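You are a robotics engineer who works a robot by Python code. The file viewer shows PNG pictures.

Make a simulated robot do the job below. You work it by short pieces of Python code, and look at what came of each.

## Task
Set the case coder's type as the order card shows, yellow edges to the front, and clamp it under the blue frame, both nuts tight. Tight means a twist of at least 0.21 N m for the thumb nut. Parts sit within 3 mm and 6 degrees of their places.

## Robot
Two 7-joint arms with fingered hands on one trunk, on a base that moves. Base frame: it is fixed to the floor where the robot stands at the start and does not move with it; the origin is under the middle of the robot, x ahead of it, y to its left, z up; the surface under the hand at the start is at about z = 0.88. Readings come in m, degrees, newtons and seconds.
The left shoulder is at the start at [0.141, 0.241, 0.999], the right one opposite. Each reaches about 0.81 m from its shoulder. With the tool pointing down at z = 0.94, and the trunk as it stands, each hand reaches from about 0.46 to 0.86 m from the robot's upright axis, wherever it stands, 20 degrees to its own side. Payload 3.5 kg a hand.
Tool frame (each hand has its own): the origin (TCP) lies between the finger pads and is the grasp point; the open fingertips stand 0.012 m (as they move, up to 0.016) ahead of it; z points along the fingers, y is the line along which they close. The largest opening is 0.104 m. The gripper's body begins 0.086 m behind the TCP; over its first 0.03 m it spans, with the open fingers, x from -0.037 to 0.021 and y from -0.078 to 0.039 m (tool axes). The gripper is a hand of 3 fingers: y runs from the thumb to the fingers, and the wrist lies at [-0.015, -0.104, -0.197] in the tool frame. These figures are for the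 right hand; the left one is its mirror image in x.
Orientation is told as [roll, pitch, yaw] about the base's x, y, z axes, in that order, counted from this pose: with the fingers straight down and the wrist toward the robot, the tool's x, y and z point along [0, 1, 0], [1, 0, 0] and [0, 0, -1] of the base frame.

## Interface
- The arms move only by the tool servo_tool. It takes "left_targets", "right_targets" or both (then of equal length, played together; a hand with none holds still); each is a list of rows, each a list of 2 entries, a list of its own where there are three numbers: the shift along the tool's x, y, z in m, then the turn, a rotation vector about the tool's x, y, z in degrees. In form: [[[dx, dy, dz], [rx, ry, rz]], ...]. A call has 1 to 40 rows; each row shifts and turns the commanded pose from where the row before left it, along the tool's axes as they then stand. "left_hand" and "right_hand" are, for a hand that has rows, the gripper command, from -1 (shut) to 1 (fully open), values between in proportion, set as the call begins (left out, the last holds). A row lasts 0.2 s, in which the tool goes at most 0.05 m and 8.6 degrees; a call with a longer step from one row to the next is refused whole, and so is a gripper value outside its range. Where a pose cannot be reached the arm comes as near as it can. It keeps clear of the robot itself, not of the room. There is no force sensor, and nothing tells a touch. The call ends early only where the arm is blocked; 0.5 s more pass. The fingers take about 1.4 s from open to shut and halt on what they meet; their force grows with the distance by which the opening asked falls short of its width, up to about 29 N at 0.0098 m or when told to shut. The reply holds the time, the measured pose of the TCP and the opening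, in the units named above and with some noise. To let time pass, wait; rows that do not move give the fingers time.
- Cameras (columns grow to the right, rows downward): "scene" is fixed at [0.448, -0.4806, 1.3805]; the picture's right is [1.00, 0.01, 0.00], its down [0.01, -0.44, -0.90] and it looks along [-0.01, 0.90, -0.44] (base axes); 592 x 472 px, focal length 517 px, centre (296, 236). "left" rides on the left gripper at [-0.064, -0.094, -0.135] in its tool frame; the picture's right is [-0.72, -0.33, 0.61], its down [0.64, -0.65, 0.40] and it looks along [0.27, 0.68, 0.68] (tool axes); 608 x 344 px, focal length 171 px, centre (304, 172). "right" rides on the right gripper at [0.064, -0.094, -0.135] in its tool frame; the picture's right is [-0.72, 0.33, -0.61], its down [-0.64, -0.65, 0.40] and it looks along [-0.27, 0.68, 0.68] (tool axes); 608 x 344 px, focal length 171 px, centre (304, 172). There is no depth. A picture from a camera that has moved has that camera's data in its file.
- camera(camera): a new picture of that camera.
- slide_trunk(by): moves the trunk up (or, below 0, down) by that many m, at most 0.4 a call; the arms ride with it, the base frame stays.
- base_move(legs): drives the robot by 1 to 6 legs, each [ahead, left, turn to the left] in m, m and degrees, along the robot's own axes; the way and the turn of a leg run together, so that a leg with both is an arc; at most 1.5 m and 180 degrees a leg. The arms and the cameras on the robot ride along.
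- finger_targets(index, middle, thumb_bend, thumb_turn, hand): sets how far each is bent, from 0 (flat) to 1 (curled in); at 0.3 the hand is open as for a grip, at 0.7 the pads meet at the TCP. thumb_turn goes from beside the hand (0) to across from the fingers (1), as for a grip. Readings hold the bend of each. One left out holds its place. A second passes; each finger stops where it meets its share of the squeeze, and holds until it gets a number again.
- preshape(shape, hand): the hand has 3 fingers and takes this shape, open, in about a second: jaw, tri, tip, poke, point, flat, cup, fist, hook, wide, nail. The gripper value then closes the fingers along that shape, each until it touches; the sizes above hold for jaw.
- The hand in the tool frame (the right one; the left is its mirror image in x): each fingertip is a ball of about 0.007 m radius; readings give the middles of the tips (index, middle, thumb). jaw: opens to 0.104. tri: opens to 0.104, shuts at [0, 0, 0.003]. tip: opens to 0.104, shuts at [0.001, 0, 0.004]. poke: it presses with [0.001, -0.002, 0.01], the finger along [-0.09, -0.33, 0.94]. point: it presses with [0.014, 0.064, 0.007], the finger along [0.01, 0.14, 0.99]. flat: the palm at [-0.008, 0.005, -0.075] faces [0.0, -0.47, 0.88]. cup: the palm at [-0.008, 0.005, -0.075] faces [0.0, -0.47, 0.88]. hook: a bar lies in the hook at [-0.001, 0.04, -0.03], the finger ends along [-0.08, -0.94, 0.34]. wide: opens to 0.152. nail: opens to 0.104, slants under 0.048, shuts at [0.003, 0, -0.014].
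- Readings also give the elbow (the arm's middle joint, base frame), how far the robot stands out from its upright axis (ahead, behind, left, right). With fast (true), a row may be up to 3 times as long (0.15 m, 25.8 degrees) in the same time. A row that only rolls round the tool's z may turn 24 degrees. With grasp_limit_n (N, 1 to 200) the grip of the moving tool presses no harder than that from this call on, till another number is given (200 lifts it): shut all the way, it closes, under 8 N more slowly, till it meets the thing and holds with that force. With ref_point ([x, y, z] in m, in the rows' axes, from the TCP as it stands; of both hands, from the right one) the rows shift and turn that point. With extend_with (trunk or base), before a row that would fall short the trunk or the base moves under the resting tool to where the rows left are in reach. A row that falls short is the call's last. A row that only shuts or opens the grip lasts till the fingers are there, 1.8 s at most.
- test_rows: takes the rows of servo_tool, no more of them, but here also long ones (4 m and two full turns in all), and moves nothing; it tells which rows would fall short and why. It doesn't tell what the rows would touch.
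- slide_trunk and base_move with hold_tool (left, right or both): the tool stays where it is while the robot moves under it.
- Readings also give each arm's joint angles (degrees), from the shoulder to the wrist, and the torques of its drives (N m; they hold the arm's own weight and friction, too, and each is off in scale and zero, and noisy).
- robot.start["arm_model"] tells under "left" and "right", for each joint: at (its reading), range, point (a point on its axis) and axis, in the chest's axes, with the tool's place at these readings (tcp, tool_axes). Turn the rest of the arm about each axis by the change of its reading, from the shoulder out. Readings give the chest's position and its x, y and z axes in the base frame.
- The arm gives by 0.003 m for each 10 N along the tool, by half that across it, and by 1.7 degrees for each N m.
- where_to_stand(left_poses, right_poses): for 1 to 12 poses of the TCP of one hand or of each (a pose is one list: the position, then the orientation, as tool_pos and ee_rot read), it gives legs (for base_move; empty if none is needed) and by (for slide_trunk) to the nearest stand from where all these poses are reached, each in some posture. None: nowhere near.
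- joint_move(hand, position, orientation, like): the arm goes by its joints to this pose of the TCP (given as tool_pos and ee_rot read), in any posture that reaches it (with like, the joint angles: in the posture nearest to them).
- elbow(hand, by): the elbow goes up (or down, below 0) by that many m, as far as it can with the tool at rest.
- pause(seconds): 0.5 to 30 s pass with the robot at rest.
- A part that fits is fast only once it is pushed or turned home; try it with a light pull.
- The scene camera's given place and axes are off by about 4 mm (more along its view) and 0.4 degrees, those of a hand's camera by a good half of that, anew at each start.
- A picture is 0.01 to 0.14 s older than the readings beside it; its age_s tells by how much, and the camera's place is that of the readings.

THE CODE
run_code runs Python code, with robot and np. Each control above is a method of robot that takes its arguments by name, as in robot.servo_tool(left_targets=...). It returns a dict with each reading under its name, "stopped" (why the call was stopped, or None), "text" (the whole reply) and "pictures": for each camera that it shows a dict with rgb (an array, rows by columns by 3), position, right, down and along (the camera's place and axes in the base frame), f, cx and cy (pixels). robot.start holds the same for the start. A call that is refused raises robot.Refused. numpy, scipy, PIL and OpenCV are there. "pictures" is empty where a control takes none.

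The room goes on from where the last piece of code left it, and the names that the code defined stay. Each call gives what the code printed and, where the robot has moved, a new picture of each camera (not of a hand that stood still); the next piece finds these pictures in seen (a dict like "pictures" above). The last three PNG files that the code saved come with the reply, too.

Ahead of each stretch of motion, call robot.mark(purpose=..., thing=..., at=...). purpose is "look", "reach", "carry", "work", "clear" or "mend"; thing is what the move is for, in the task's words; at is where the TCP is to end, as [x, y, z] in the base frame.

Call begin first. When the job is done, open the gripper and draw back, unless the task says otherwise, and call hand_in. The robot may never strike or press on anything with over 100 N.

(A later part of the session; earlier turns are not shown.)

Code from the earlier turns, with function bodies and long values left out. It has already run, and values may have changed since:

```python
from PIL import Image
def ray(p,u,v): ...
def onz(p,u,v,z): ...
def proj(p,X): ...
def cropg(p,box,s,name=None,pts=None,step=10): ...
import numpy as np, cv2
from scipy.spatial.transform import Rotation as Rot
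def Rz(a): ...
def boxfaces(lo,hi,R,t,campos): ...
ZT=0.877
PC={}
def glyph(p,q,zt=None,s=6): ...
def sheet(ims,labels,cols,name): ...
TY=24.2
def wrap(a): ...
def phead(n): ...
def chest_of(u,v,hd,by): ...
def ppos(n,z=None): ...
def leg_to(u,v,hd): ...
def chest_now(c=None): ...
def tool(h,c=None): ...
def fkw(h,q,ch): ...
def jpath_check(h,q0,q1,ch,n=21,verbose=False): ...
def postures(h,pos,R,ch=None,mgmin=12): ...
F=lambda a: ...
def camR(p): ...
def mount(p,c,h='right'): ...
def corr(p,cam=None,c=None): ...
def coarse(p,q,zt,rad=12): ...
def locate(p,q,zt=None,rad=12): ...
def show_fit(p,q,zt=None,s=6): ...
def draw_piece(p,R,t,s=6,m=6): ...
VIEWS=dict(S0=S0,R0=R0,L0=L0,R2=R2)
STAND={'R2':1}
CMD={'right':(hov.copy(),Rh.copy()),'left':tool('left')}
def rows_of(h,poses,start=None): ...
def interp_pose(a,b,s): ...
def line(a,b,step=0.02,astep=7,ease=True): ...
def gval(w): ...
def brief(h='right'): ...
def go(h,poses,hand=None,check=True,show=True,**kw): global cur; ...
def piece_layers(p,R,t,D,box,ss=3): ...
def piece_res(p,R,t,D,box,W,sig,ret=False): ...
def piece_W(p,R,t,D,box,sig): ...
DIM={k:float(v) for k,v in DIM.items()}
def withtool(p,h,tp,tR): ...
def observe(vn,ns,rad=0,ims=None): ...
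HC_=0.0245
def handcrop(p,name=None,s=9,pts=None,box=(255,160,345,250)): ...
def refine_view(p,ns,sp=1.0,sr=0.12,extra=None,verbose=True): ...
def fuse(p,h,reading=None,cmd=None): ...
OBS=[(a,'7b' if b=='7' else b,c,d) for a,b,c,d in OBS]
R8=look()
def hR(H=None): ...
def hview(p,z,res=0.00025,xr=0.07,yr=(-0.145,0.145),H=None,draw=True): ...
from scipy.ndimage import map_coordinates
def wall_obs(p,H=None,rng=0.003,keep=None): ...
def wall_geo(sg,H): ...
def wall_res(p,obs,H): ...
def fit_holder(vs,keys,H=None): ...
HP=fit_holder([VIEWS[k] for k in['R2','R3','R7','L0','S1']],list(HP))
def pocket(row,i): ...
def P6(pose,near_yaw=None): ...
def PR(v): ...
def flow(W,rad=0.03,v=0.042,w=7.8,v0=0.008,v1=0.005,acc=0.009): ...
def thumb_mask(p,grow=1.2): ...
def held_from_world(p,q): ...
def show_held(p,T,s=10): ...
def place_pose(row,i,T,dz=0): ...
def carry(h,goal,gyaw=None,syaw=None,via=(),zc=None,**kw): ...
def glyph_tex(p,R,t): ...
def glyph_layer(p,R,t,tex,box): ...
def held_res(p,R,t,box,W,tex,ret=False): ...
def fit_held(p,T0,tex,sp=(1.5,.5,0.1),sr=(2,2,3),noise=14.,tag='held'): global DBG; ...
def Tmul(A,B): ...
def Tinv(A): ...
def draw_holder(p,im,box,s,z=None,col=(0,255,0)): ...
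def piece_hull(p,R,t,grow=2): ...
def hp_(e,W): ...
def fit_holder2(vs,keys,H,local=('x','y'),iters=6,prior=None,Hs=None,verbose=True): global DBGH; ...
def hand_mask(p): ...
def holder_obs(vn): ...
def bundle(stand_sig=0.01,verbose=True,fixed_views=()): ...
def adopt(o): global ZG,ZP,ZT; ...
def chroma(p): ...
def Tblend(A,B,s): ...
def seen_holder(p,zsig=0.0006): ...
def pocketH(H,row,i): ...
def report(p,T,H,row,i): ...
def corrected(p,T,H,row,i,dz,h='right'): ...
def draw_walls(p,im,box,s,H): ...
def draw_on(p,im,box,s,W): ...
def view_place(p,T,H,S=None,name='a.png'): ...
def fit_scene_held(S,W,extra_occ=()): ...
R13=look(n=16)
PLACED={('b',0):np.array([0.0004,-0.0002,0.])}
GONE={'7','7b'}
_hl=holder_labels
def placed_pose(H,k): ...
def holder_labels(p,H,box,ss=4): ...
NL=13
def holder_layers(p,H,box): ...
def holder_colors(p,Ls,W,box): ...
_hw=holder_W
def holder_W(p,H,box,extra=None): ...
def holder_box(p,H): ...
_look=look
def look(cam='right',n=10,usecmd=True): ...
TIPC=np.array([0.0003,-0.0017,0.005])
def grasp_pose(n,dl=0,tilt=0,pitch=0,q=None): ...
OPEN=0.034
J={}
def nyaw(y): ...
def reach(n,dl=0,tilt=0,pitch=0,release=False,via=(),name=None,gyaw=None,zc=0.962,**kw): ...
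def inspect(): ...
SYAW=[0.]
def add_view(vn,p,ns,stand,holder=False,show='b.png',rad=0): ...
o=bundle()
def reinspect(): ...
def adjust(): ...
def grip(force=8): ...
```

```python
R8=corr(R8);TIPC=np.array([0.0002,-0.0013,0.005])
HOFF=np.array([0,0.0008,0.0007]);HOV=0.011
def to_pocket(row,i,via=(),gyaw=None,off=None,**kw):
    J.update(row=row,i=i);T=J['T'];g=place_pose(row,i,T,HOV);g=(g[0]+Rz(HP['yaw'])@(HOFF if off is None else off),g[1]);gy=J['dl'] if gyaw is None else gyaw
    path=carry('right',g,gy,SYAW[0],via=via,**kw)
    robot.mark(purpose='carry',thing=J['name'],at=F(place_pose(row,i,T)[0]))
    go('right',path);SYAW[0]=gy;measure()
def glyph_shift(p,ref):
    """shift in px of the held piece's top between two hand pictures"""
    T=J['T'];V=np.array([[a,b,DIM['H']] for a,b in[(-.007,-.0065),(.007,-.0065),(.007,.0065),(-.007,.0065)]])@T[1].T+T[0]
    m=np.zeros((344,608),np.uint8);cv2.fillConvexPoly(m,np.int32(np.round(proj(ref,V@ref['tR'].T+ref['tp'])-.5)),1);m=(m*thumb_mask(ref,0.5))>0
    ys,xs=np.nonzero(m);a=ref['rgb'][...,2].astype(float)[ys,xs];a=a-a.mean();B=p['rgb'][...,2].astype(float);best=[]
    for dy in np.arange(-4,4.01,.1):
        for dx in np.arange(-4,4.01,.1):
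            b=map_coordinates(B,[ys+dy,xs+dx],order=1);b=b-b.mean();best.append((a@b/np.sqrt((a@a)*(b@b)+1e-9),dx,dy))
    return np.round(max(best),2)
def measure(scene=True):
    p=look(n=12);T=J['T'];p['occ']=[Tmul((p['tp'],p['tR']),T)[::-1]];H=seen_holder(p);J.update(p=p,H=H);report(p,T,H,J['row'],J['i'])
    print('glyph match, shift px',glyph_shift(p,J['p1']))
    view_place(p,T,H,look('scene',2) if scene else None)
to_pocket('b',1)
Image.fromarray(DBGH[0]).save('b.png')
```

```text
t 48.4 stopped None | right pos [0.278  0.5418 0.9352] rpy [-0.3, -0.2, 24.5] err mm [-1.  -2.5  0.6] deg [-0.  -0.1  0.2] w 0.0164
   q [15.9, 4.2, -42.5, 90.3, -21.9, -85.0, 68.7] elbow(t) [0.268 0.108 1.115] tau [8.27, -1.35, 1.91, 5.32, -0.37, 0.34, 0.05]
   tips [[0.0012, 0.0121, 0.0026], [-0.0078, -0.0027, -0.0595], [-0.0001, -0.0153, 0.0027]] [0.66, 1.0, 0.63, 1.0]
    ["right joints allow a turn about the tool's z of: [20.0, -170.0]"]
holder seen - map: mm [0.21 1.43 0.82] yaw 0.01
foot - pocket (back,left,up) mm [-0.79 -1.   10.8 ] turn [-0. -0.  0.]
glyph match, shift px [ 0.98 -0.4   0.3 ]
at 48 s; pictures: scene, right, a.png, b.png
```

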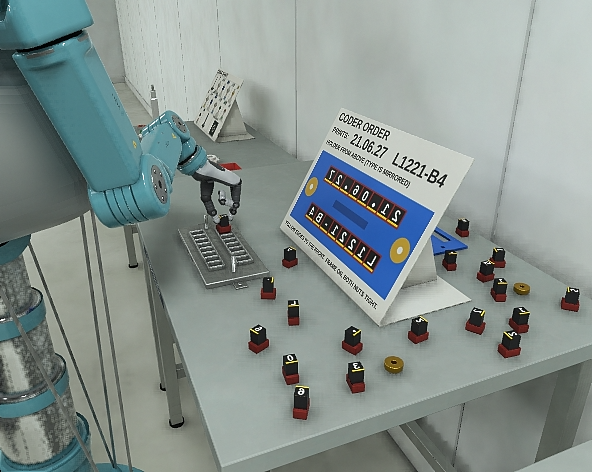

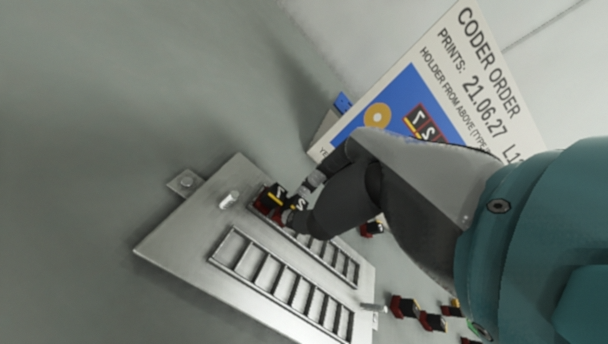

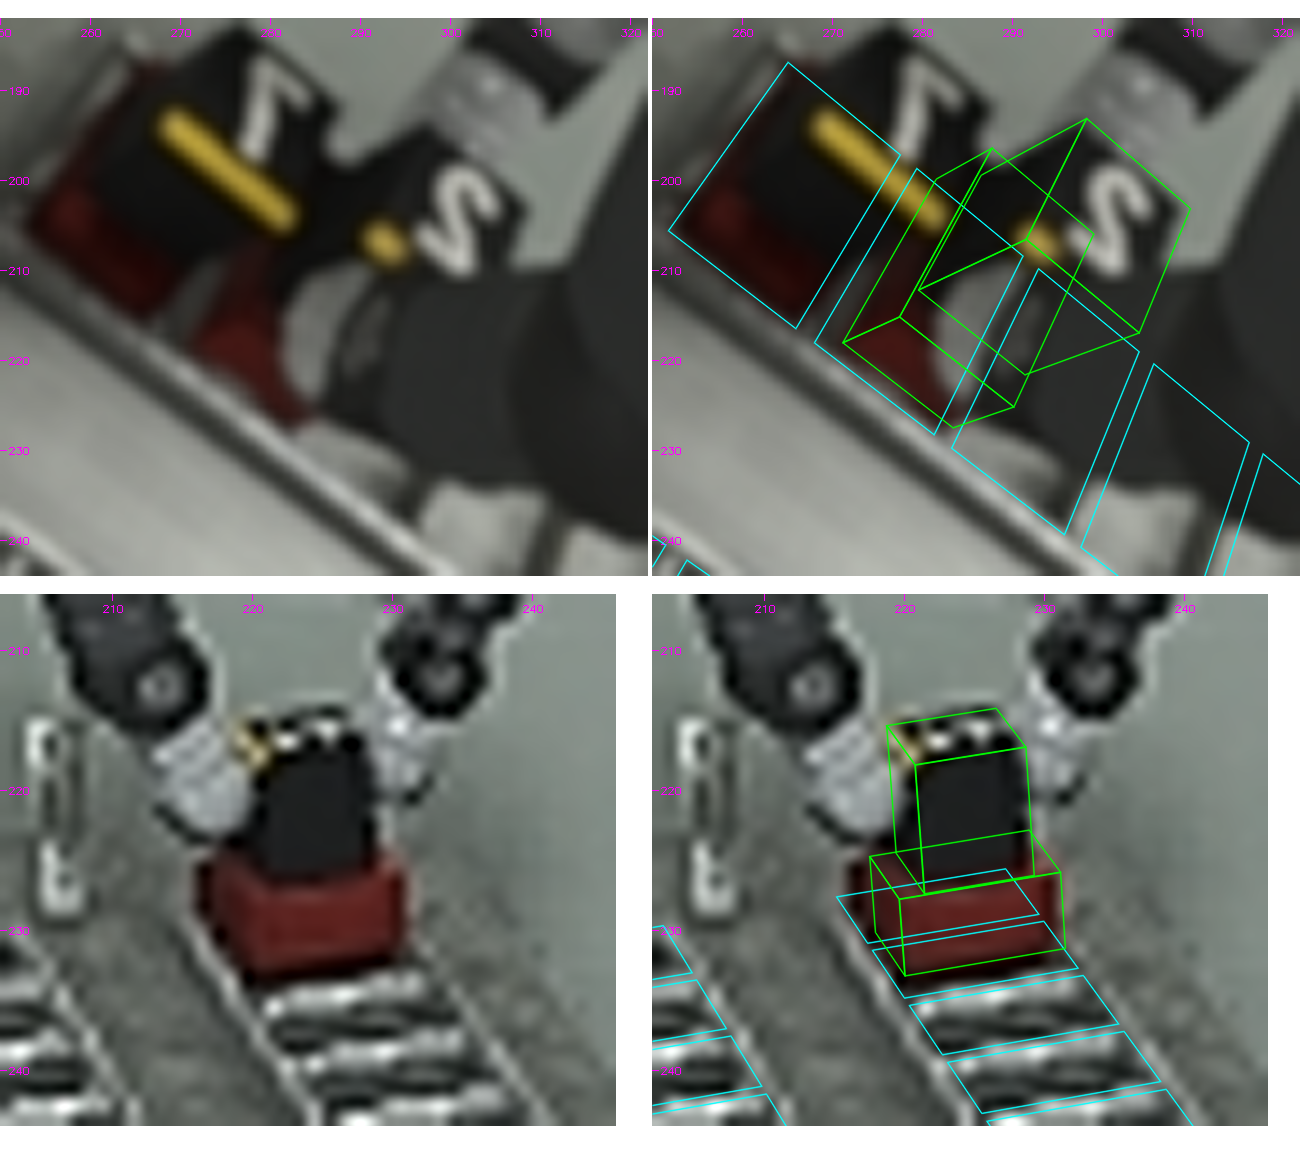

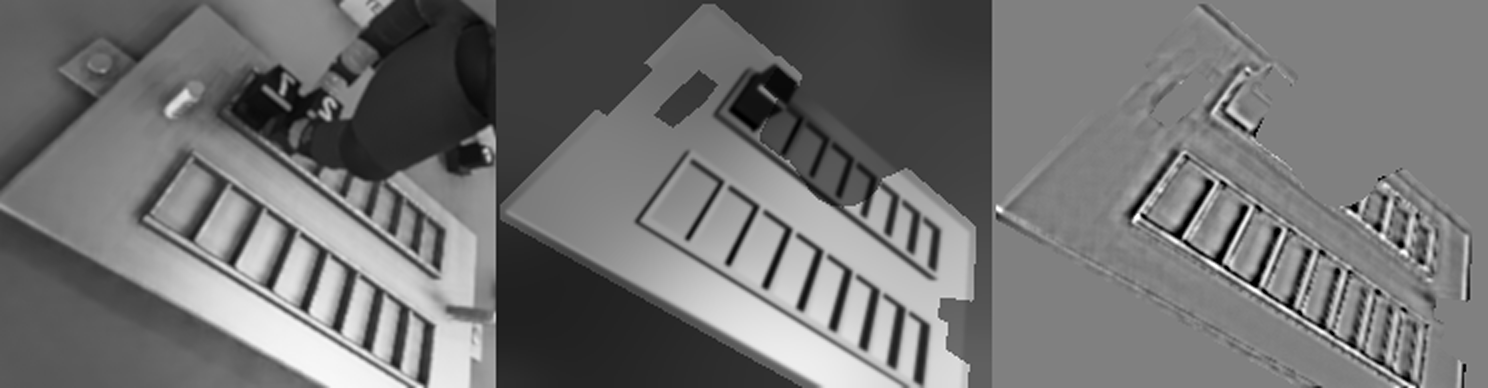

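```python
def apply_glyph(p):
    s=glyph_shift(p,J['p1']);T=J['T'];top=T[0]+T[1]@[0,0,DIM['H']];W=p['tp']+p['tR']@top;uv=proj(p,W);d=p['tR'].T@ray(p,uv[0]+s[1],uv[1]+s[2]);o_=p['tR'].T@(p['position']-p['tp'])
    up=T[1][:,2];X=o_+d*((top-o_)@up)/(d@up);dx=X-top;print('glyph moved (tool mm)',(dx*1e3).round(2),'match',s[0])
    if s[0]>0.85: J['T']=(T[0]+dx*0.8,T[1])
def insert(end=0.0006):
    p,H=J['p'],J['H'];apply_glyph(p);T=J['T'];report(p,T,H,J['row'],J['i']);J['ph']=p
    g1=corrected(p,T,H,J['row'],J['i'],0.0095);g2=corrected(p,T,H,J['row'],J['i'],end)
    go('right',[g1,interp_pose(g1,g2,.12),interp_pose(g1,g2,.35),interp_pose(g1,g2,.7),g2])
    p=look(n=12);p['occ']=[Tmul((p['tp'],p['tR']),T)[::-1]];H=seen_holder(p);J.update(p=p,H=H);report(p,T,H,J['row'],J['i'])
    print('glyph shift since hover',glyph_shift(p,J['ph']));view_place(p,T,H,look('scene',2))
insert()
```

```text
glyph moved (tool mm) [ 0.27 -0.58 -0.  ] match 0.98
foot - pocket (back,left,up) mm [-1.26 -0.79 10.8 ] turn [-0. -0.  0.]
t 49.7 stopped None | right pos [0.2792 0.544  0.9237] rpy [-0.4, -0.3, 24.6] err mm [-0.6 -1.5 -0.7] deg [-0.1 -0.2  0.3] w 0.0164
   q [15.9, 4.0, -42.5, 88.0, -22.1, -82.9, 69.5] elbow(t) [0.268 0.108 1.115] tau [7.92, -2.01, 1.47, 5.06, -0.47, 0.29, 0.08]
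   tips [[0.0012, 0.0121, 0.0026], [-0.0078, -0.0027, -0.0595], [-0.0001, -0.0153, 0.0027]] [0.66, 1.0, 0.63, 1.0]
    ["right joints allow a turn about the tool's z of: [20.0, -170.0]"]
holder seen - map: mm [-0.34  1.83  0.87] yaw -0.04
foot - pocket (back,left,up) mm [ 0.68 -0.34  0.38] turn [-0.  -0.   0.1]
glyph shift since hover [1. 0. 0.]
at 50 s; pictures: scene, right, a.png
```

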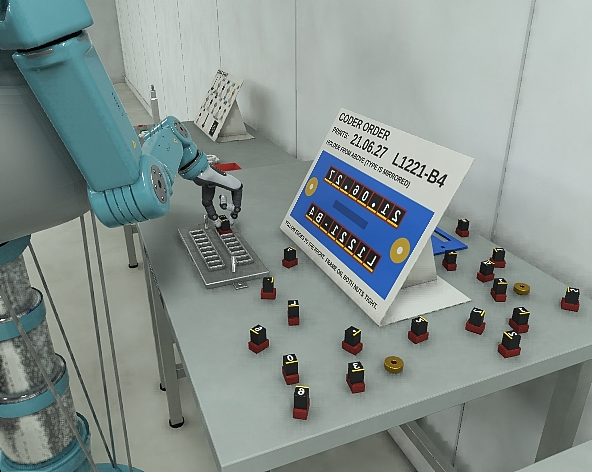

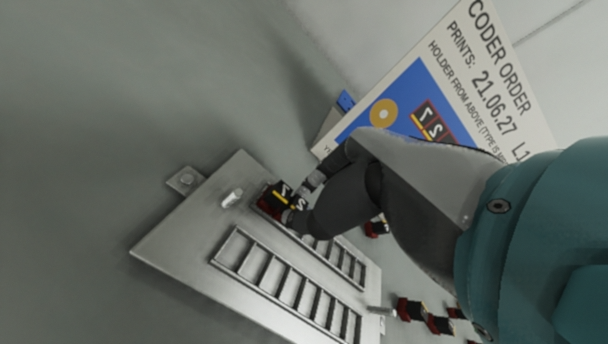

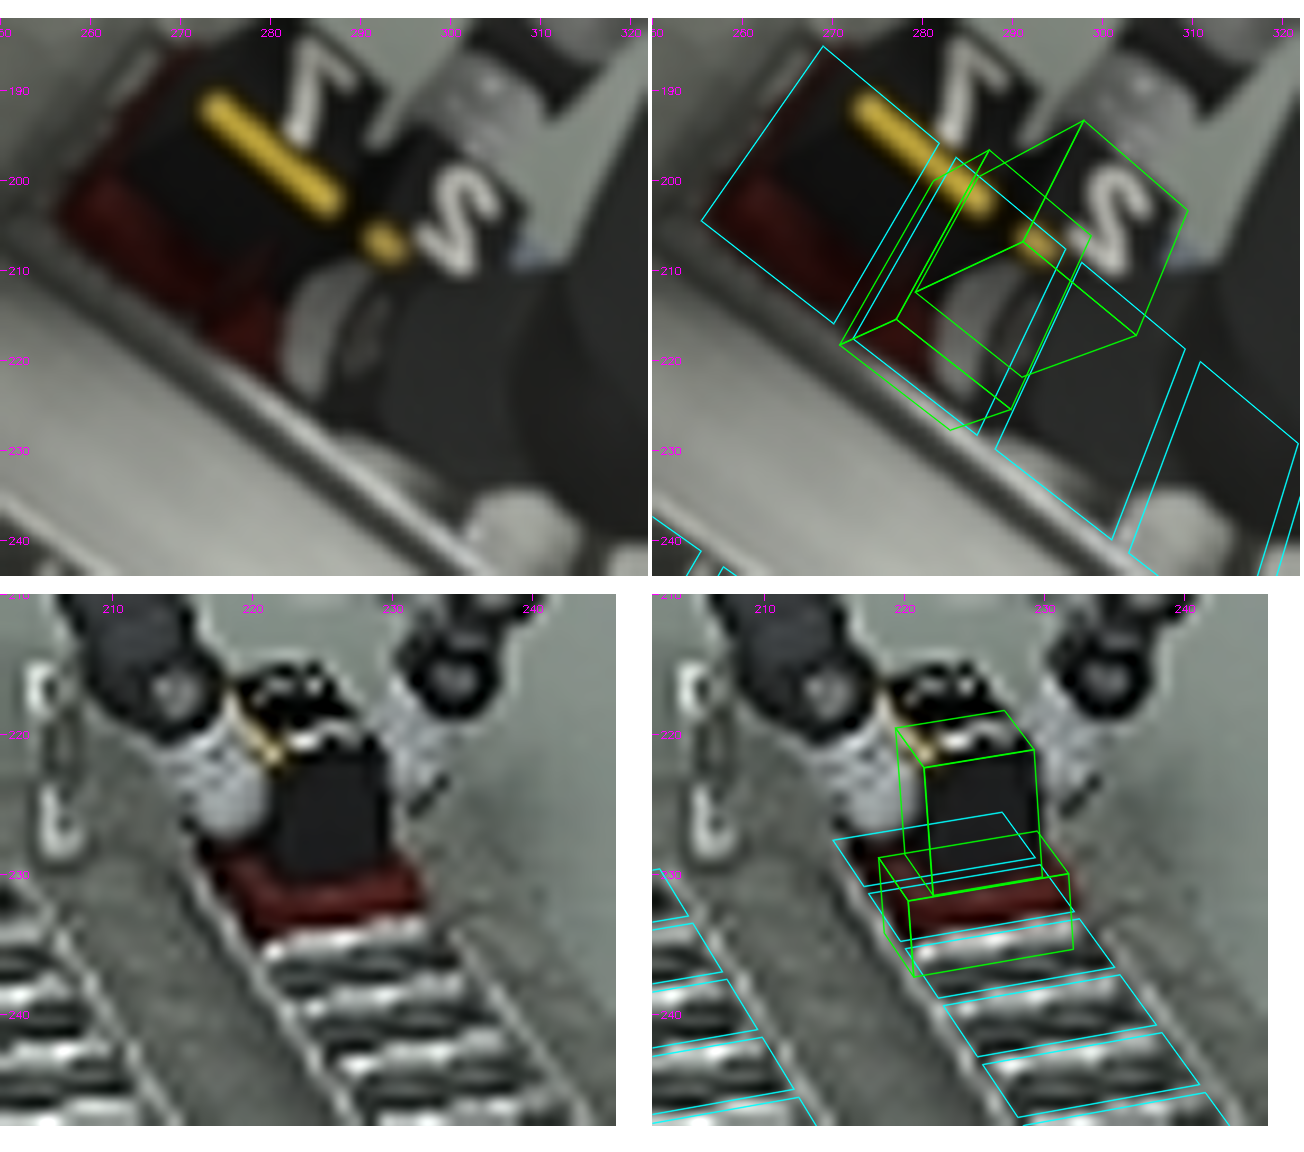

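```python
HOFF=np.array([0.0003,0.0016,0.0008]);AIM=np.array([-0.0004,0.0002,0])
def insert(end=0.0007,aim=None):
    p,H=J['p'],J['H'];apply_glyph(p);T=J['T'];report(p,T,H,J['row'],J['i']);J['ph']=p;a=Rz(H['yaw'])@(AIM if aim is None else aim)
    g1=corrected(p,T,H,J['row'],J['i'],0.0095);g2=corrected(p,T,H,J['row'],J['i'],end);g1=(g1[0]+a,g1[1]);g2=(g2[0]+a,g2[1])
    go('right',[g1,interp_pose(g1,g2,.12),interp_pose(g1,g2,.35),interp_pose(g1,g2,.7),g2])
    p=look(n=12);p['occ']=[Tmul((p['tp'],p['tR']),T)[::-1]];H=seen_holder(p);J.update(p=p,H=H);report(p,T,H,J['row'],J['i'])
    J['gs']=glyph_shift(p,J['ph']);print('glyph shift since hover',J['gs']);view_place(p,T,H,look('scene',2),'c.png')
def release(w=OPEN):
    robot.mark(purpose='clear',thing=J['name'],at=F(CMD['right'][0]))
    go('right',[CMD['right']],hand=gval(w),check=False,show=False)
    p=look(n=12);H=J['H'];p=withtool(p,'right',J['p']['tp'],J['p']['tR']);k=(J['row'],J['i']);T=J['T']
    s=glyph_shift(p,J['p']);top=Tmul((p['tp'],p['tR']),T);top=top[0]+top[1]@[0,0,DIM['H']]
    X=onz(p,*(proj(p,top)+s[1:]),H['zp']+DIM['H']);d=(X-pocketH(H,*k))@Rz(H['yaw']);print('released: glyph shift',s,'top off pocket middle mm',(d[:2]*1e3).round(2))
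    PLACED[k]=np.array([np.clip(d[0],-.001,.001),np.clip(d[1],-.0005,.0005),0]);J['prel']=p
    Image.fromarray(cropg(p,(240,170,340,250),7)).save('b.png')
release()
reach('.a')
```

```text
released: glyph shift [ 0.99 -0.3   0.2 ] top off pocket middle mm [ 0.53 -0.29]
t 55.6 stopped None | right pos [0.5196 0.1594 0.9114] rpy [0.2, -0.2, 137.3] err mm [-2.  -0.5 -0.8] deg [-0.   0.3  0.1] w 0.0353
   q [20.1, 61.7, -42.0, 46.0, 117.8, -76.7, -127.2] elbow(t) [ 0.363 -0.134  1.264] tau [5.72, 12.75, 3.59, 0.72, 0.38, -0.27, 0.11]
   tips [[-0.0004, 0.0238, 0.004], [-0.0088, -0.0035, -0.0478], [0.0004, -0.0245, 0.0029]] [0.57, 0.93, 0.56, 1.0]
    ["right joints allow a turn about the tool's z of: [100.0, -70.0]"]
piece .a seen - map [ 1.1  0.6 -2.3] | off grip point [-1.7 -0.6 -0.6] yaw -2.3 e 2.9
at 56 s; pictures: scene, right, b.png, a.png
```

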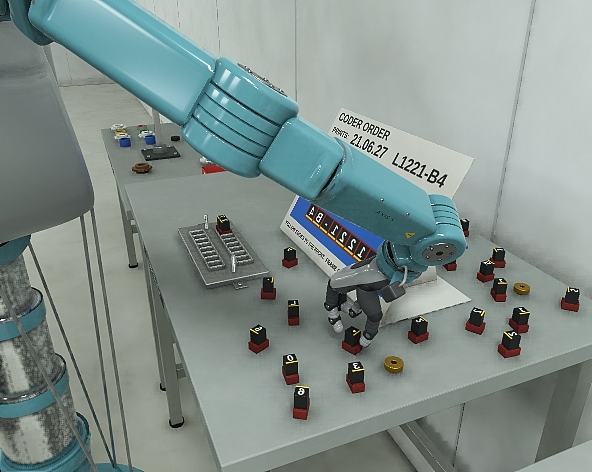

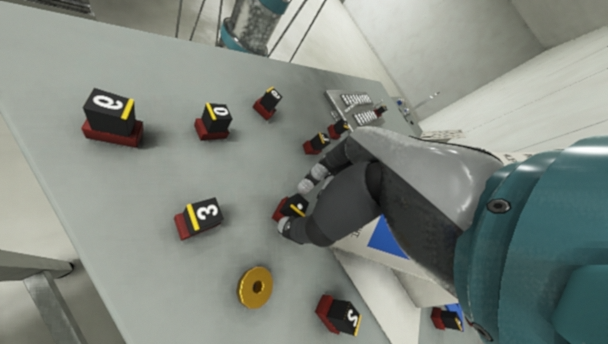

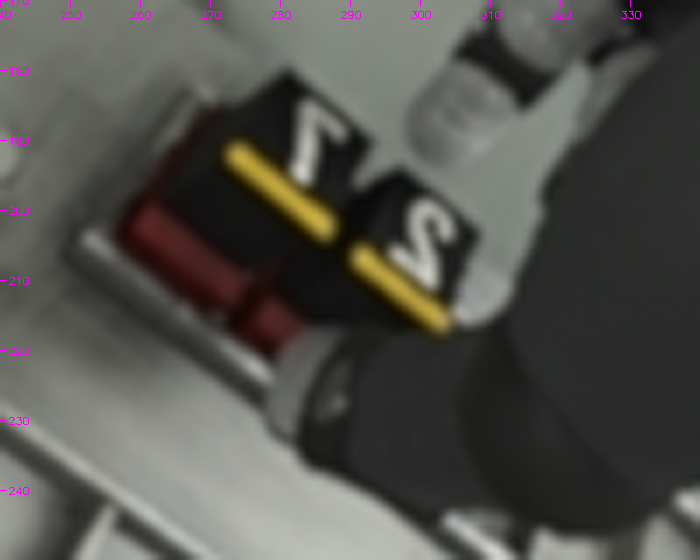

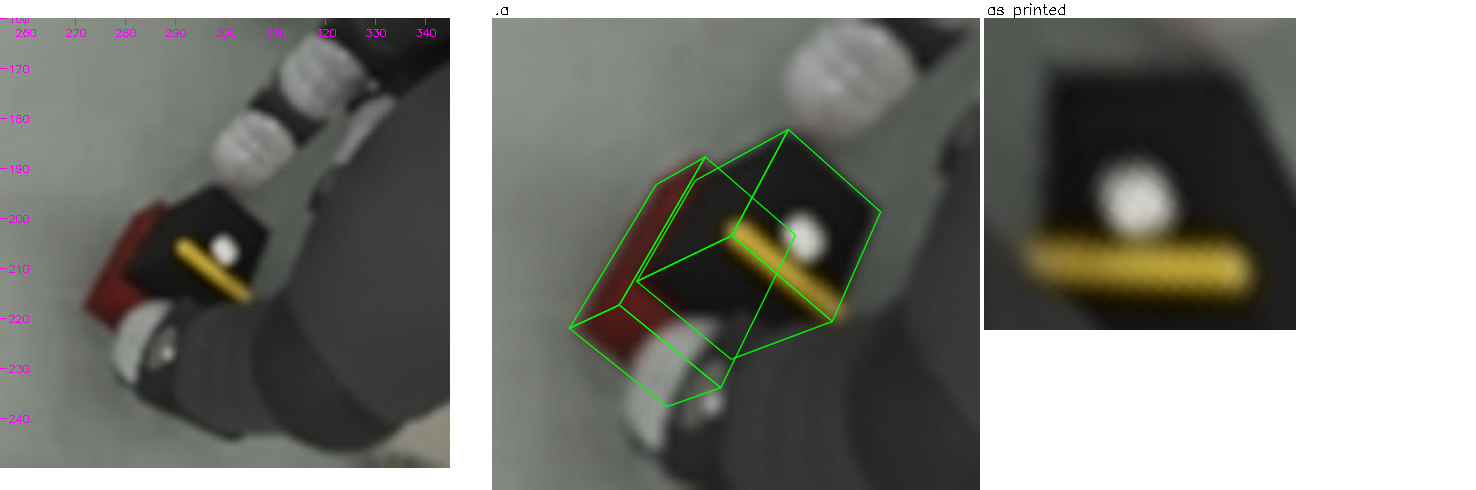

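```python
def inspect():
    p=look();n=J['n'];m=thumb_mask(p)
    q,e=locate({**p,'mask':m},PC[n],rad=0);q[2]+=1.5;T0=held_from_world(p,q);J.update(p0=p,q=q,T0=T0,tex=glyph_tex(p,Rz(q[2]),np.r_[q[:2],ZT]))
    off=(T0[0]+T0[1]@[0,0,HC_]-TIPC)*1e3;dy=wrap(q[2]-TY+J['dl']-P6((p['tp'],p['tR']))[3]);J['off']=off;J['dy']=dy
    print('piece',n,'seen - map',((q-PC[n])*[1e3,1e3,1]).round(1),'| off grip point',off.round(1),'yaw',round(dy,1),'e',round(e,1))
    sheet([handcrop(p,s=5),show_fit(p,q,s=8),glyph(p,q,s=12)[:,::-1]],['',n,'as printed'],3,'a.png')
inspect()
add_view('R15',J['p0'],['0','3','9','6','2e'],1,show=None)
NUTV=[J['p0'],VIEWS['R14']]
grip();Image.open('a.png').save('b.png')
to_pocket('b',2)
```

```text
piece .a seen - map [ 1.1  0.5 -0.8] | off grip point [-1.7 -0.6 -0.6] yaw -0.8 e 2.9
R15 0 [ 0.6  0.4 -0.5] e 5.7
R15 3 [0.8 0.3 0.3] e 3.7
R15 9 [ 0.5  0.1 -0.1] e 7.4
R15 6 [0.6 0.6 1.4] e 4.5
R15 2e [ 1.2  0.6 -0.5] e 5.3
t 57.5 stopped None | right pos [0.5196 0.1592 0.9113] rpy [0.2, -0.1, 137.3] err mm [-2.  -0.7 -0.9] deg [-0.1  0.2  0.1] w 0.0158
   q [20.0, 61.8, -42.0, 46.2, 117.8, -76.5, -127.1] elbow(t) [ 0.363 -0.132  1.262] tau [6.36, 12.45, 3.97, 0.52, 0.51, -0.38, 0.08]
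   tips [[0.0007, 0.0124, 0.0048], [-0.0076, -0.0029, -0.0525], [-0.0004, -0.015, 0.0017]] [0.65, 0.97, 0.64, 1.0]
    ["right joints allow a turn about the tool's z of: [100.0, -70.0]"]
open change [-0.2   0.26  0.22 -0.54 -0.31  0.97] sd [0.05 0.07 0.08 0.19 0.16 0.3 ] grip pt [-1.74 -1.65  4.64] foot [-1.91 -1.44 29.14] rms 4.9
held change [ 0.06  1.4   0.11  0.88  0.62 -3.15] sd [0.06 0.08 0.09 0.21 0.18 0.33] grip pt [-1.68  0.36  4.76] foot [-1.58  0.19 29.26] rms 5.3
turn in grip [ 0.9  0.6 -3.2]
held grip pt [-1.5   0.09  4.53] foot [-1.37 -0.16 29.03]
t 62.0 stopped None | right pos [0.2857 0.5235 0.9339] rpy [-0.3, -0.4, 21.9] err mm [-0.9 -0.2 -0.3] deg [-0.1  0.2 -0.3] w 0.0154
   q [17.3, 10.2, -47.5, 93.7, -17.7, -88.1, 75.4] elbow(t) [0.287 0.083 1.12 ] tau [7.52, -0.65, 2.5, 5.36, -0.48, 0.31, 0.02]
   tips [[0.0007, 0.0124, 0.0048], [-0.0086, -0.0018, -0.0582], [0.0015, -0.0152, 0.0032]] [0.65, 1.0, 0.64, 1.0]
    ["right joints allow a turn about the tool's z of: [40.0, -190.0]"]
holder seen - map: mm [0.25 1.31 0.97] yaw 0.19
foot - pocket (back,left,up) mm [-0.11  0.42 10.61] turn [ 0.   0.1 -0.3]
glyph match, shift px [ 0.99 -0.8   0.1 ]
at 62 s; pictures: scene, right, b.png, a.png
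```

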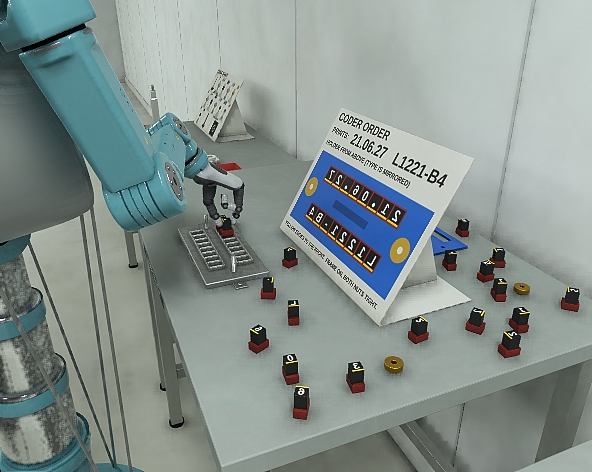

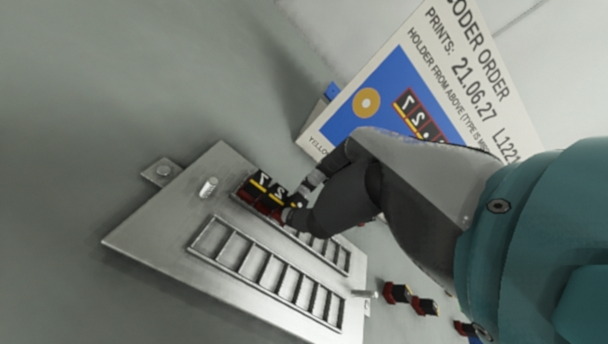

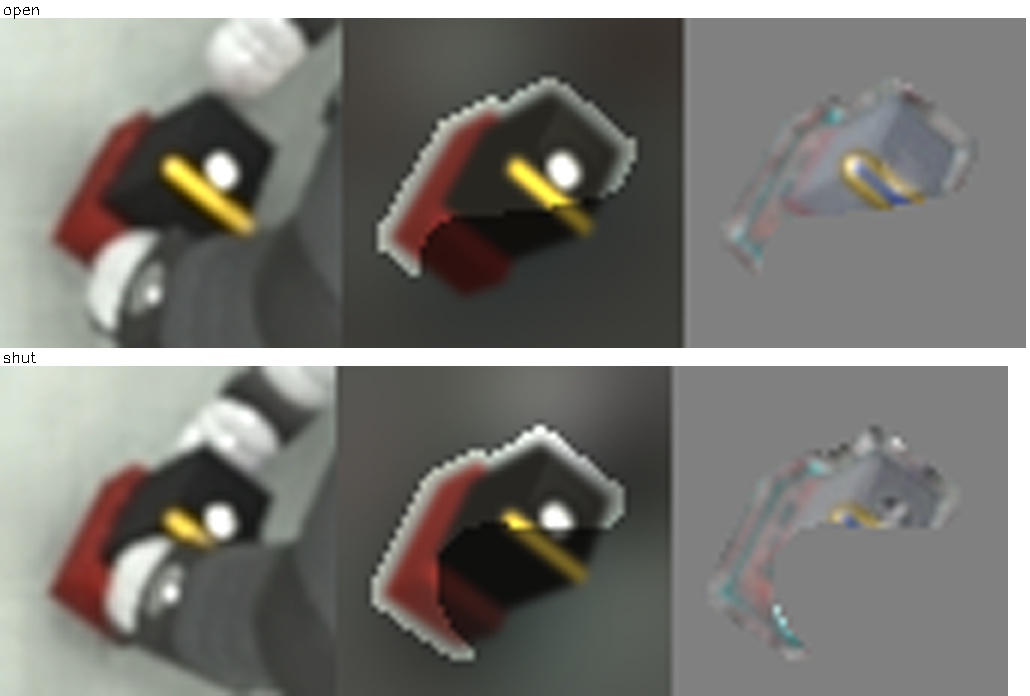

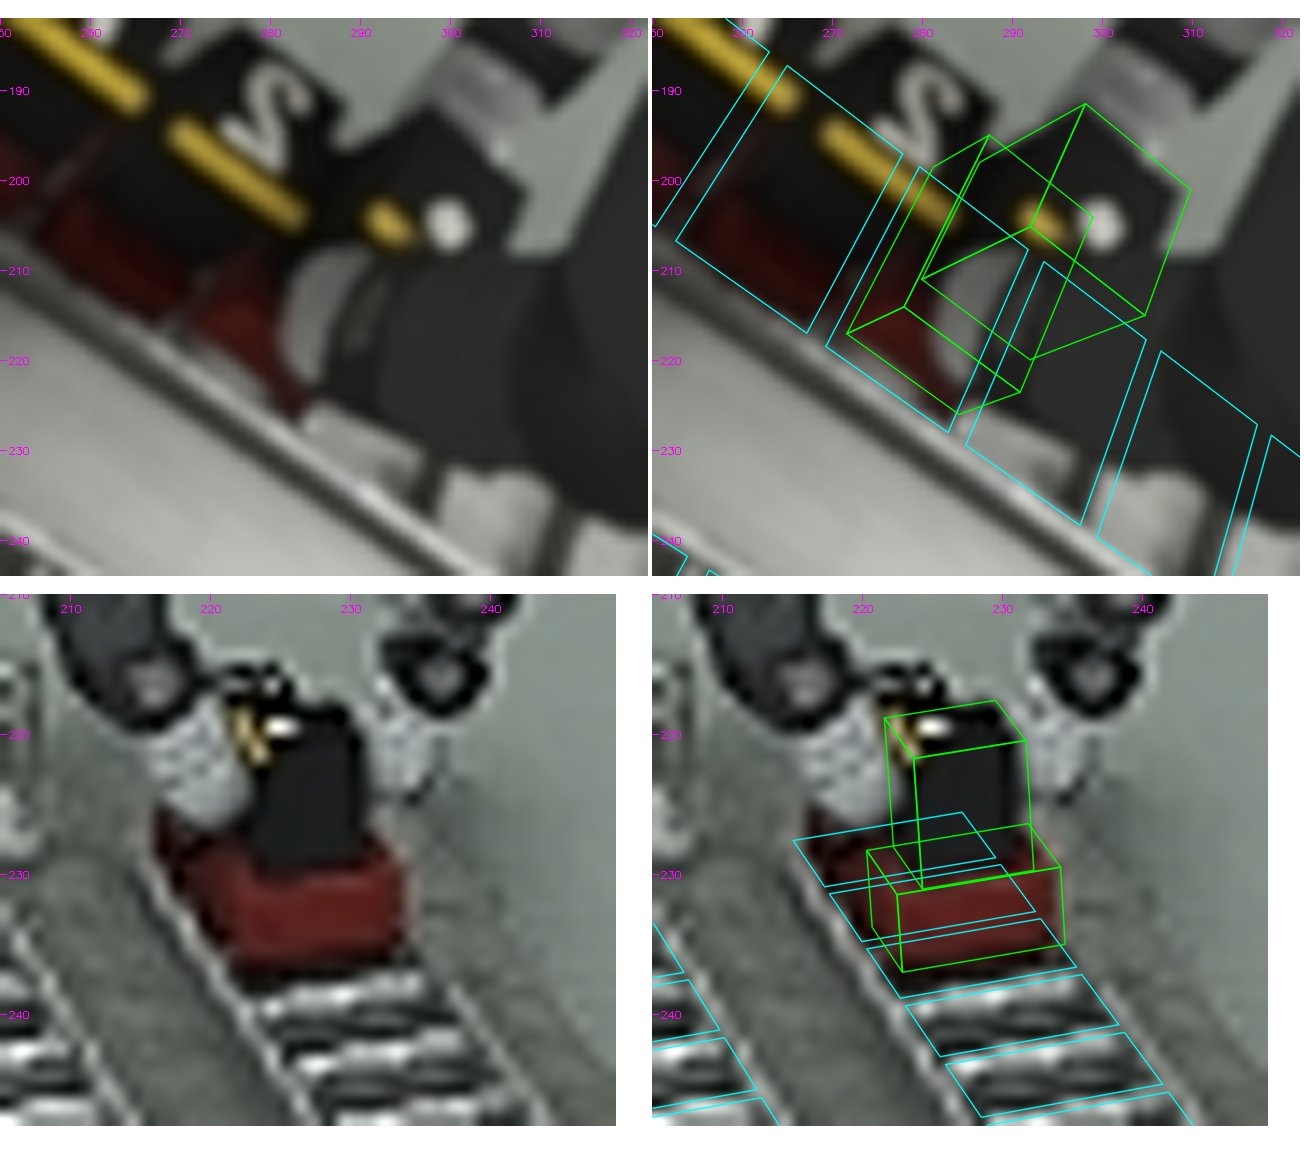

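```python
def ok_in(): return J['gs'][0]>0.9 and np.hypot(*J['gs'][1:])<1.0
insert()
if ok_in():
    release();reach('6')
```

```text
glyph moved (tool mm) [ 0.76 -0.72 -0.01] match 0.99
foot - pocket (back,left,up) mm [-0.67  1.04 10.61] turn [ 0.   0.1 -0.3]
t 63.3 stopped None | right pos [0.2864 0.5225 0.9244] rpy [-0.2, -0.4, 22.5] err mm [-0.8 -0.6  0.1] deg [0.  0.3 0.1] w 0.0154
   q [16.9, 10.4, -47.6, 92.3, -17.8, -86.1, 75.7] elbow(t) [0.286 0.081 1.124] tau [7.51, -1.49, 1.99, 4.95, -0.39, 0.26, 0.07]
   tips [[0.0007, 0.0124, 0.0048], [-0.0086, -0.0018, -0.0582], [0.0015, -0.0152, 0.0032]] [0.65, 1.0, 0.64, 1.0]
    ["right joints allow a turn about the tool's z of: [40.0, -190.0]"]
holder seen - map: mm [-0.25  1.71  0.43] yaw 0.04
foot - pocket (back,left,up) mm [ 0.2  -0.43  1.29] turn [0.  0.  0.2]
glyph shift since hover [ 1.  -0.1 -0.1]
released: glyph shift [ 0.99 -0.6   0.1 ] top off pocket middle mm [ 0.62 -0.51]
t 68.1 stopped None | right pos [0.3814 0.1612 0.9117] rpy [0.2, -0.1, 48.1] err mm [-0.3 -1.3 -0.5] deg [ 0.2  0.1 -0.1] w 0.0338
   q [-45.4, 80.8, -25.5, 116.4, -36.0, -34.8, 115.2] elbow(t) [ 0.294 -0.209  1.348] tau [1.58, 8.26, 2.47, 2.66, -0.13, -0.26, 0.02]
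   tips [[0.0001, 0.0249, 0.004], [-0.0093, -0.0039, -0.0484], [-0.0002, -0.0251, 0.0032]] [0.56, 0.93, 0.57, 1.0]
    ["right joints allow a turn about the tool's z of: [120.0, -30.0]"]
piece 6 seen - map [-0.1  0.1 -0.3] | off grip point [ 0.4  0.6 -0.3] yaw -0.3 e 4.6
at 68 s; pictures: scene, right, c.png, b.png, a.png
```

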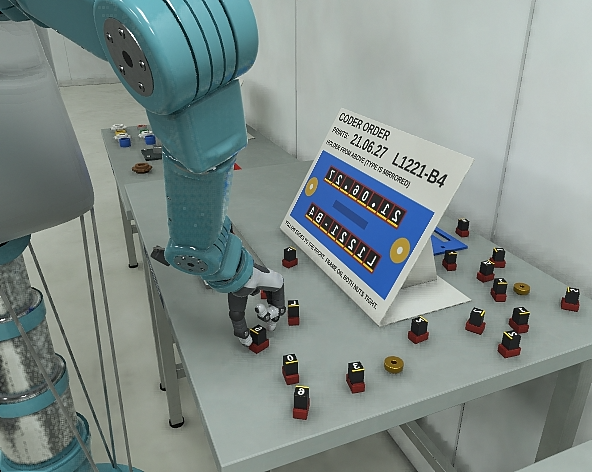

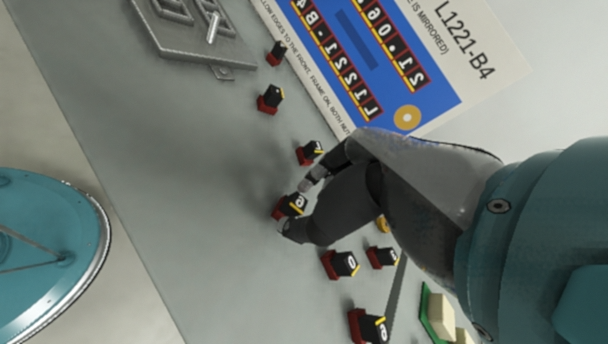

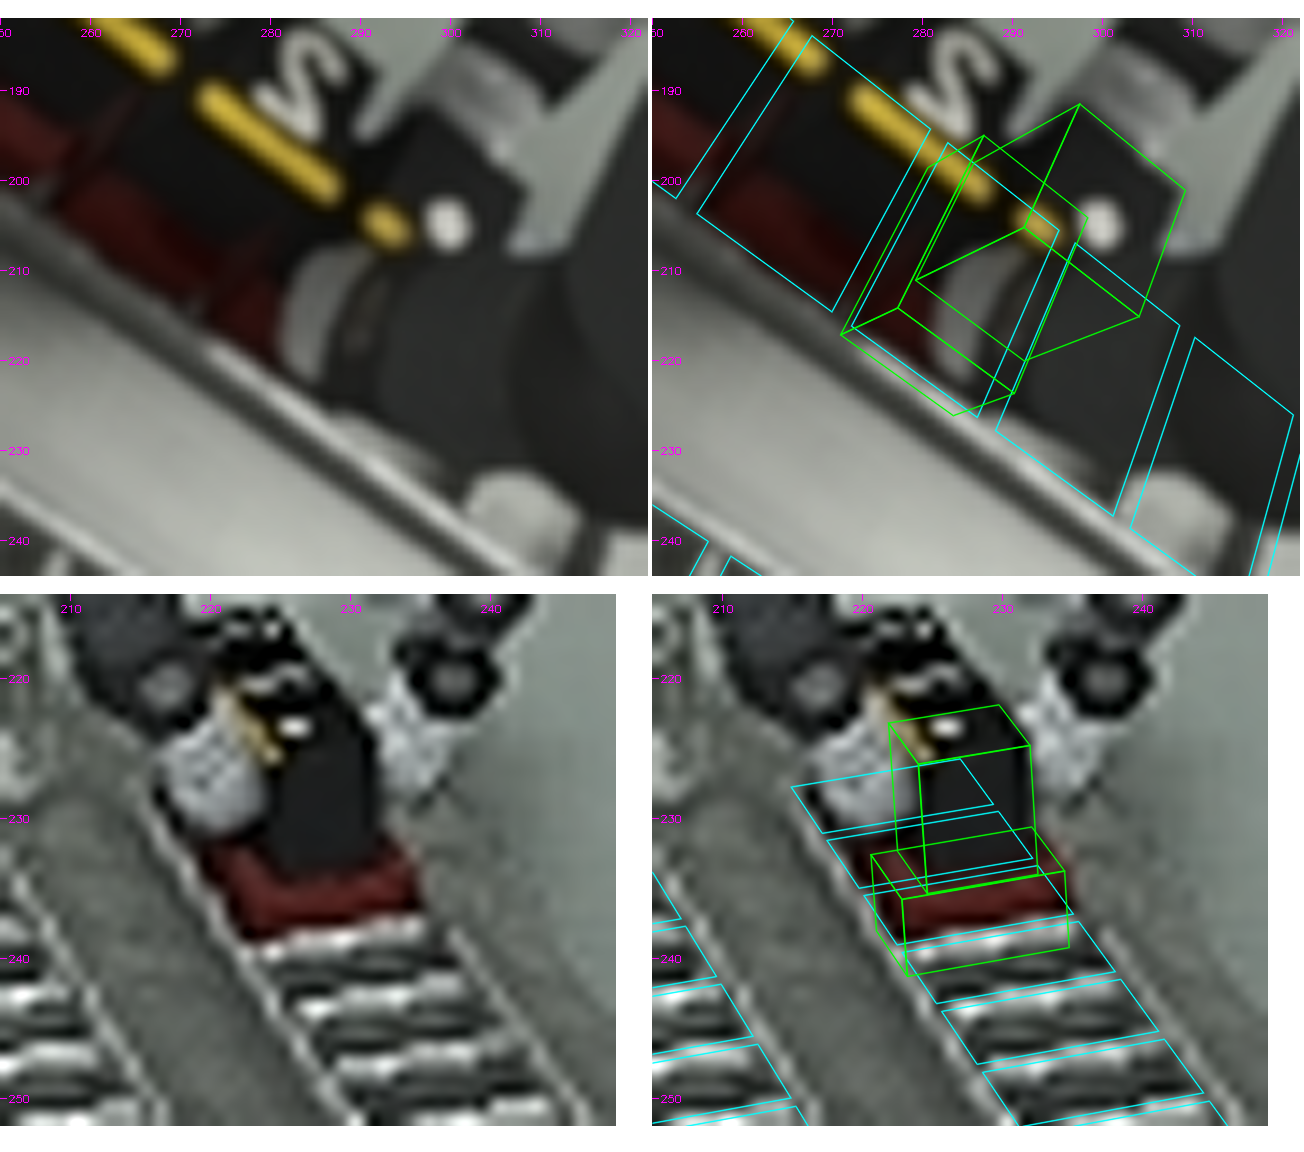

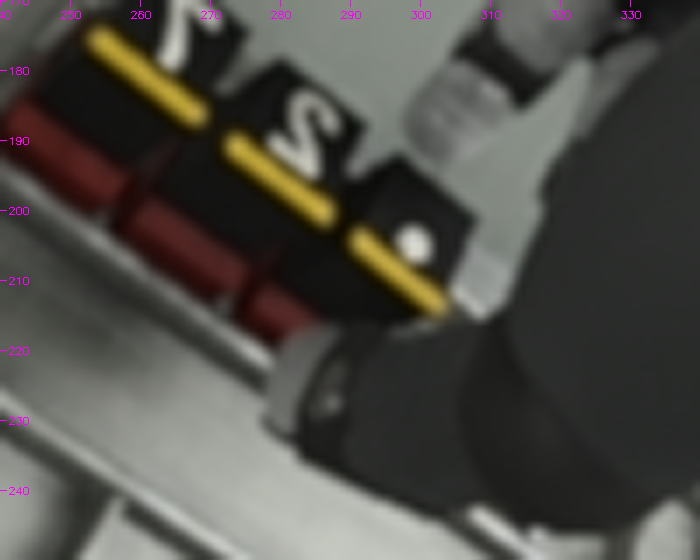

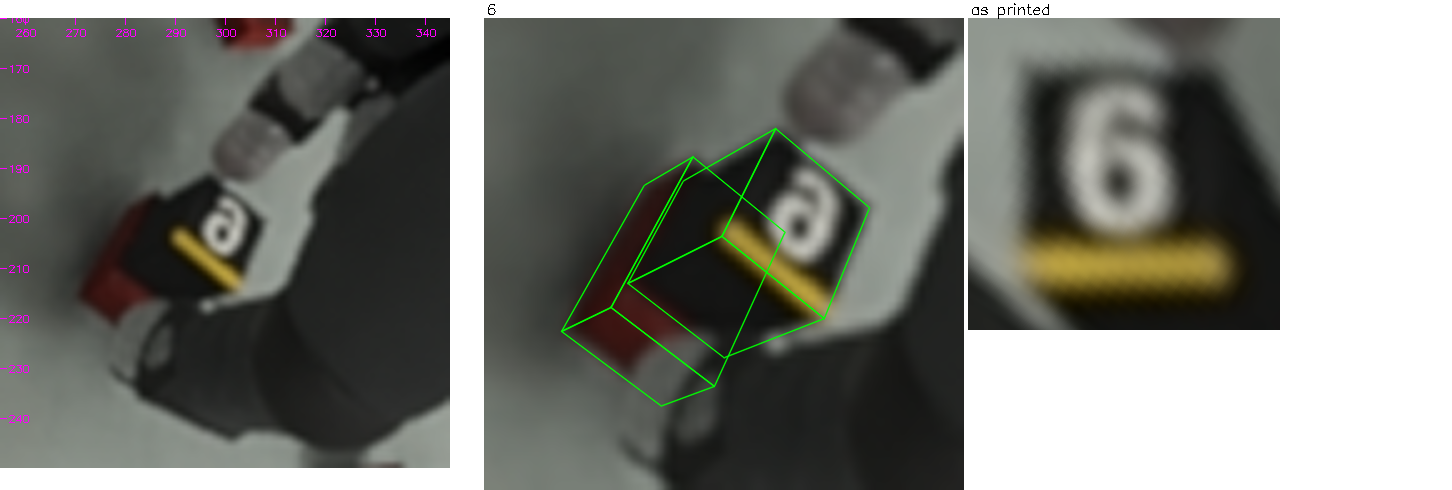

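```python
def good_hover(tol=2.5):
    p,T,H=J['p'],J['T'],J['H'];d=(Tmul((p['tp'],p['tR']),T)[0]-pocketH(H,J['row'],J['i']))*1e3;s=glyph_shift(p,J['p1'])
    return np.hypot(*d[:2])<tol and s[0]>0.85 and np.hypot(*s[1:])<1.5
add_view('R16',J['p0'],['0','3','9','L','-','4'],1,show=None)
grip();to_pocket('b',3)
if good_hover(): insert()
```

```text
R16 0 [ 0.4 -0.3  0.1] e 7.1
R16 3 [ 0.6 -0.1 -2.3] e 9.3
R16 9 [ 0.4 -0.7 -1.4] e 10.9
R16 L [ 0.2  0.5 -0.4] e 5.5
R16 - [-0.1  0.5 -4.5] e 4.8
R16 4 [-0.5  0.6  0.2] e 7.5
t 69.8 stopped None | right pos [0.3815 0.1617 0.912 ] rpy [0.2, -0.1, 48.1] err mm [-0.2 -0.8 -0.2] deg [ 0.2  0.1 -0.1] w 0.0116
   q [-45.3, 80.9, -25.5, 116.4, -35.8, -34.9, 115.1] elbow(t) [ 0.295 -0.208  1.347] tau [1.28, 8.01, 2.78, 2.29, -0.23, -0.13, 0.11]
   tips [[0.0015, 0.0123, 0.0057], [-0.0095, -0.003, -0.0527], [-0.0003, -0.0166, 0.0033]] [0.65, 0.97, 0.63, 1.0]
    ["right joints allow a turn about the tool's z of: [120.0, -30.0]"]
open change [-0.11  0.25  0.21 -0.24 -0.03  0.66] sd [0.05 0.06 0.07 0.16 0.17 0.21] grip pt [ 0.5  -0.41  4.88] foot [ 0.47 -0.33 29.38] rms 5.0
held change [ 0.05 -0.37  0.21  0.18  1.13 -2.29] sd [0.05 0.07 0.09 0.17 0.2  0.33] grip pt [ 0.55 -1.42  5.09] foot [ 1.   -1.43 29.59] rms 6.2
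turn in grip [ 0.2  1.1 -2.3]
held grip pt [ 0.64 -1.68  4.88] foot [ 0.91 -1.75 29.37]
t 73.0 stopped None | right pos [0.2981 0.5008 0.9353] rpy [-0.8, -0.2, 22.2] err mm [ 0.3 -1.5  0.7] deg [-0.1 -0.1  0.1] w 0.0122
   q [14.1, 13.0, -44.7, 98.3, -17.7, -88.0, 72.8] elbow(t) [0.279 0.062 1.12 ] tau [7.13, 0.37, 2.45, 5.36, -0.54, 0.28, 0.1]
   tips [[0.0017, 0.0116, 0.0044], [-0.0089, -0.0022, -0.0581], [0.0009, -0.0174, 0.0033]] [0.66, 1.0, 0.63, 1.0]
    ["right joints allow a turn about the tool's z of: [50.0, -240.0]"]
holder seen - map: mm [-0.31  1.55  0.51] yaw 0.08
foot - pocket (back,left,up) mm [ 0.59 -0.33 11.22] turn [-0.  -0.  -0.1]
glyph match, shift px [0.99 0.2  0.8 ]
glyph moved (tool mm) [-0.55 -0.58  0.  ] match 0.99
foot - pocket (back,left,up) mm [ 0.12 -0.76 11.23] turn [-0.  -0.  -0.1]
t 74.4 stopped None | right pos [0.2969 0.5019 0.9241] rpy [-0.8, -0.4, 22.2] err mm [-0. -1.  0.] deg [-0.1 -0.3 -0. ] w 0.0122
   q [13.8, 12.6, -45.0, 96.2, -18.3, -86.1, 73.7] elbow(t) [0.278 0.061 1.121] tau [7.42, -1.01, 2.1, 4.73, -0.22, 0.21, 0.07]
   tips [[0.0017, 0.0116, 0.0044], [-0.0089, -0.0022, -0.0581], [0.0009, -0.0174, 0.0033]] [0.66, 1.0, 0.63, 1.0]
    ["right joints allow a turn about the tool's z of: [50.0, -240.0]"]
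holder seen - map: mm [-0.41  1.84  0.7 ] yaw 0.1
foot - pocket (back,left,up) mm [-0.4   0.26  0.37] turn [ 0.  -0.  -0.1]
glyph shift since hover [1.  0.  0.1]
at 74 s; pictures: scene, right, a.png, c.png
```

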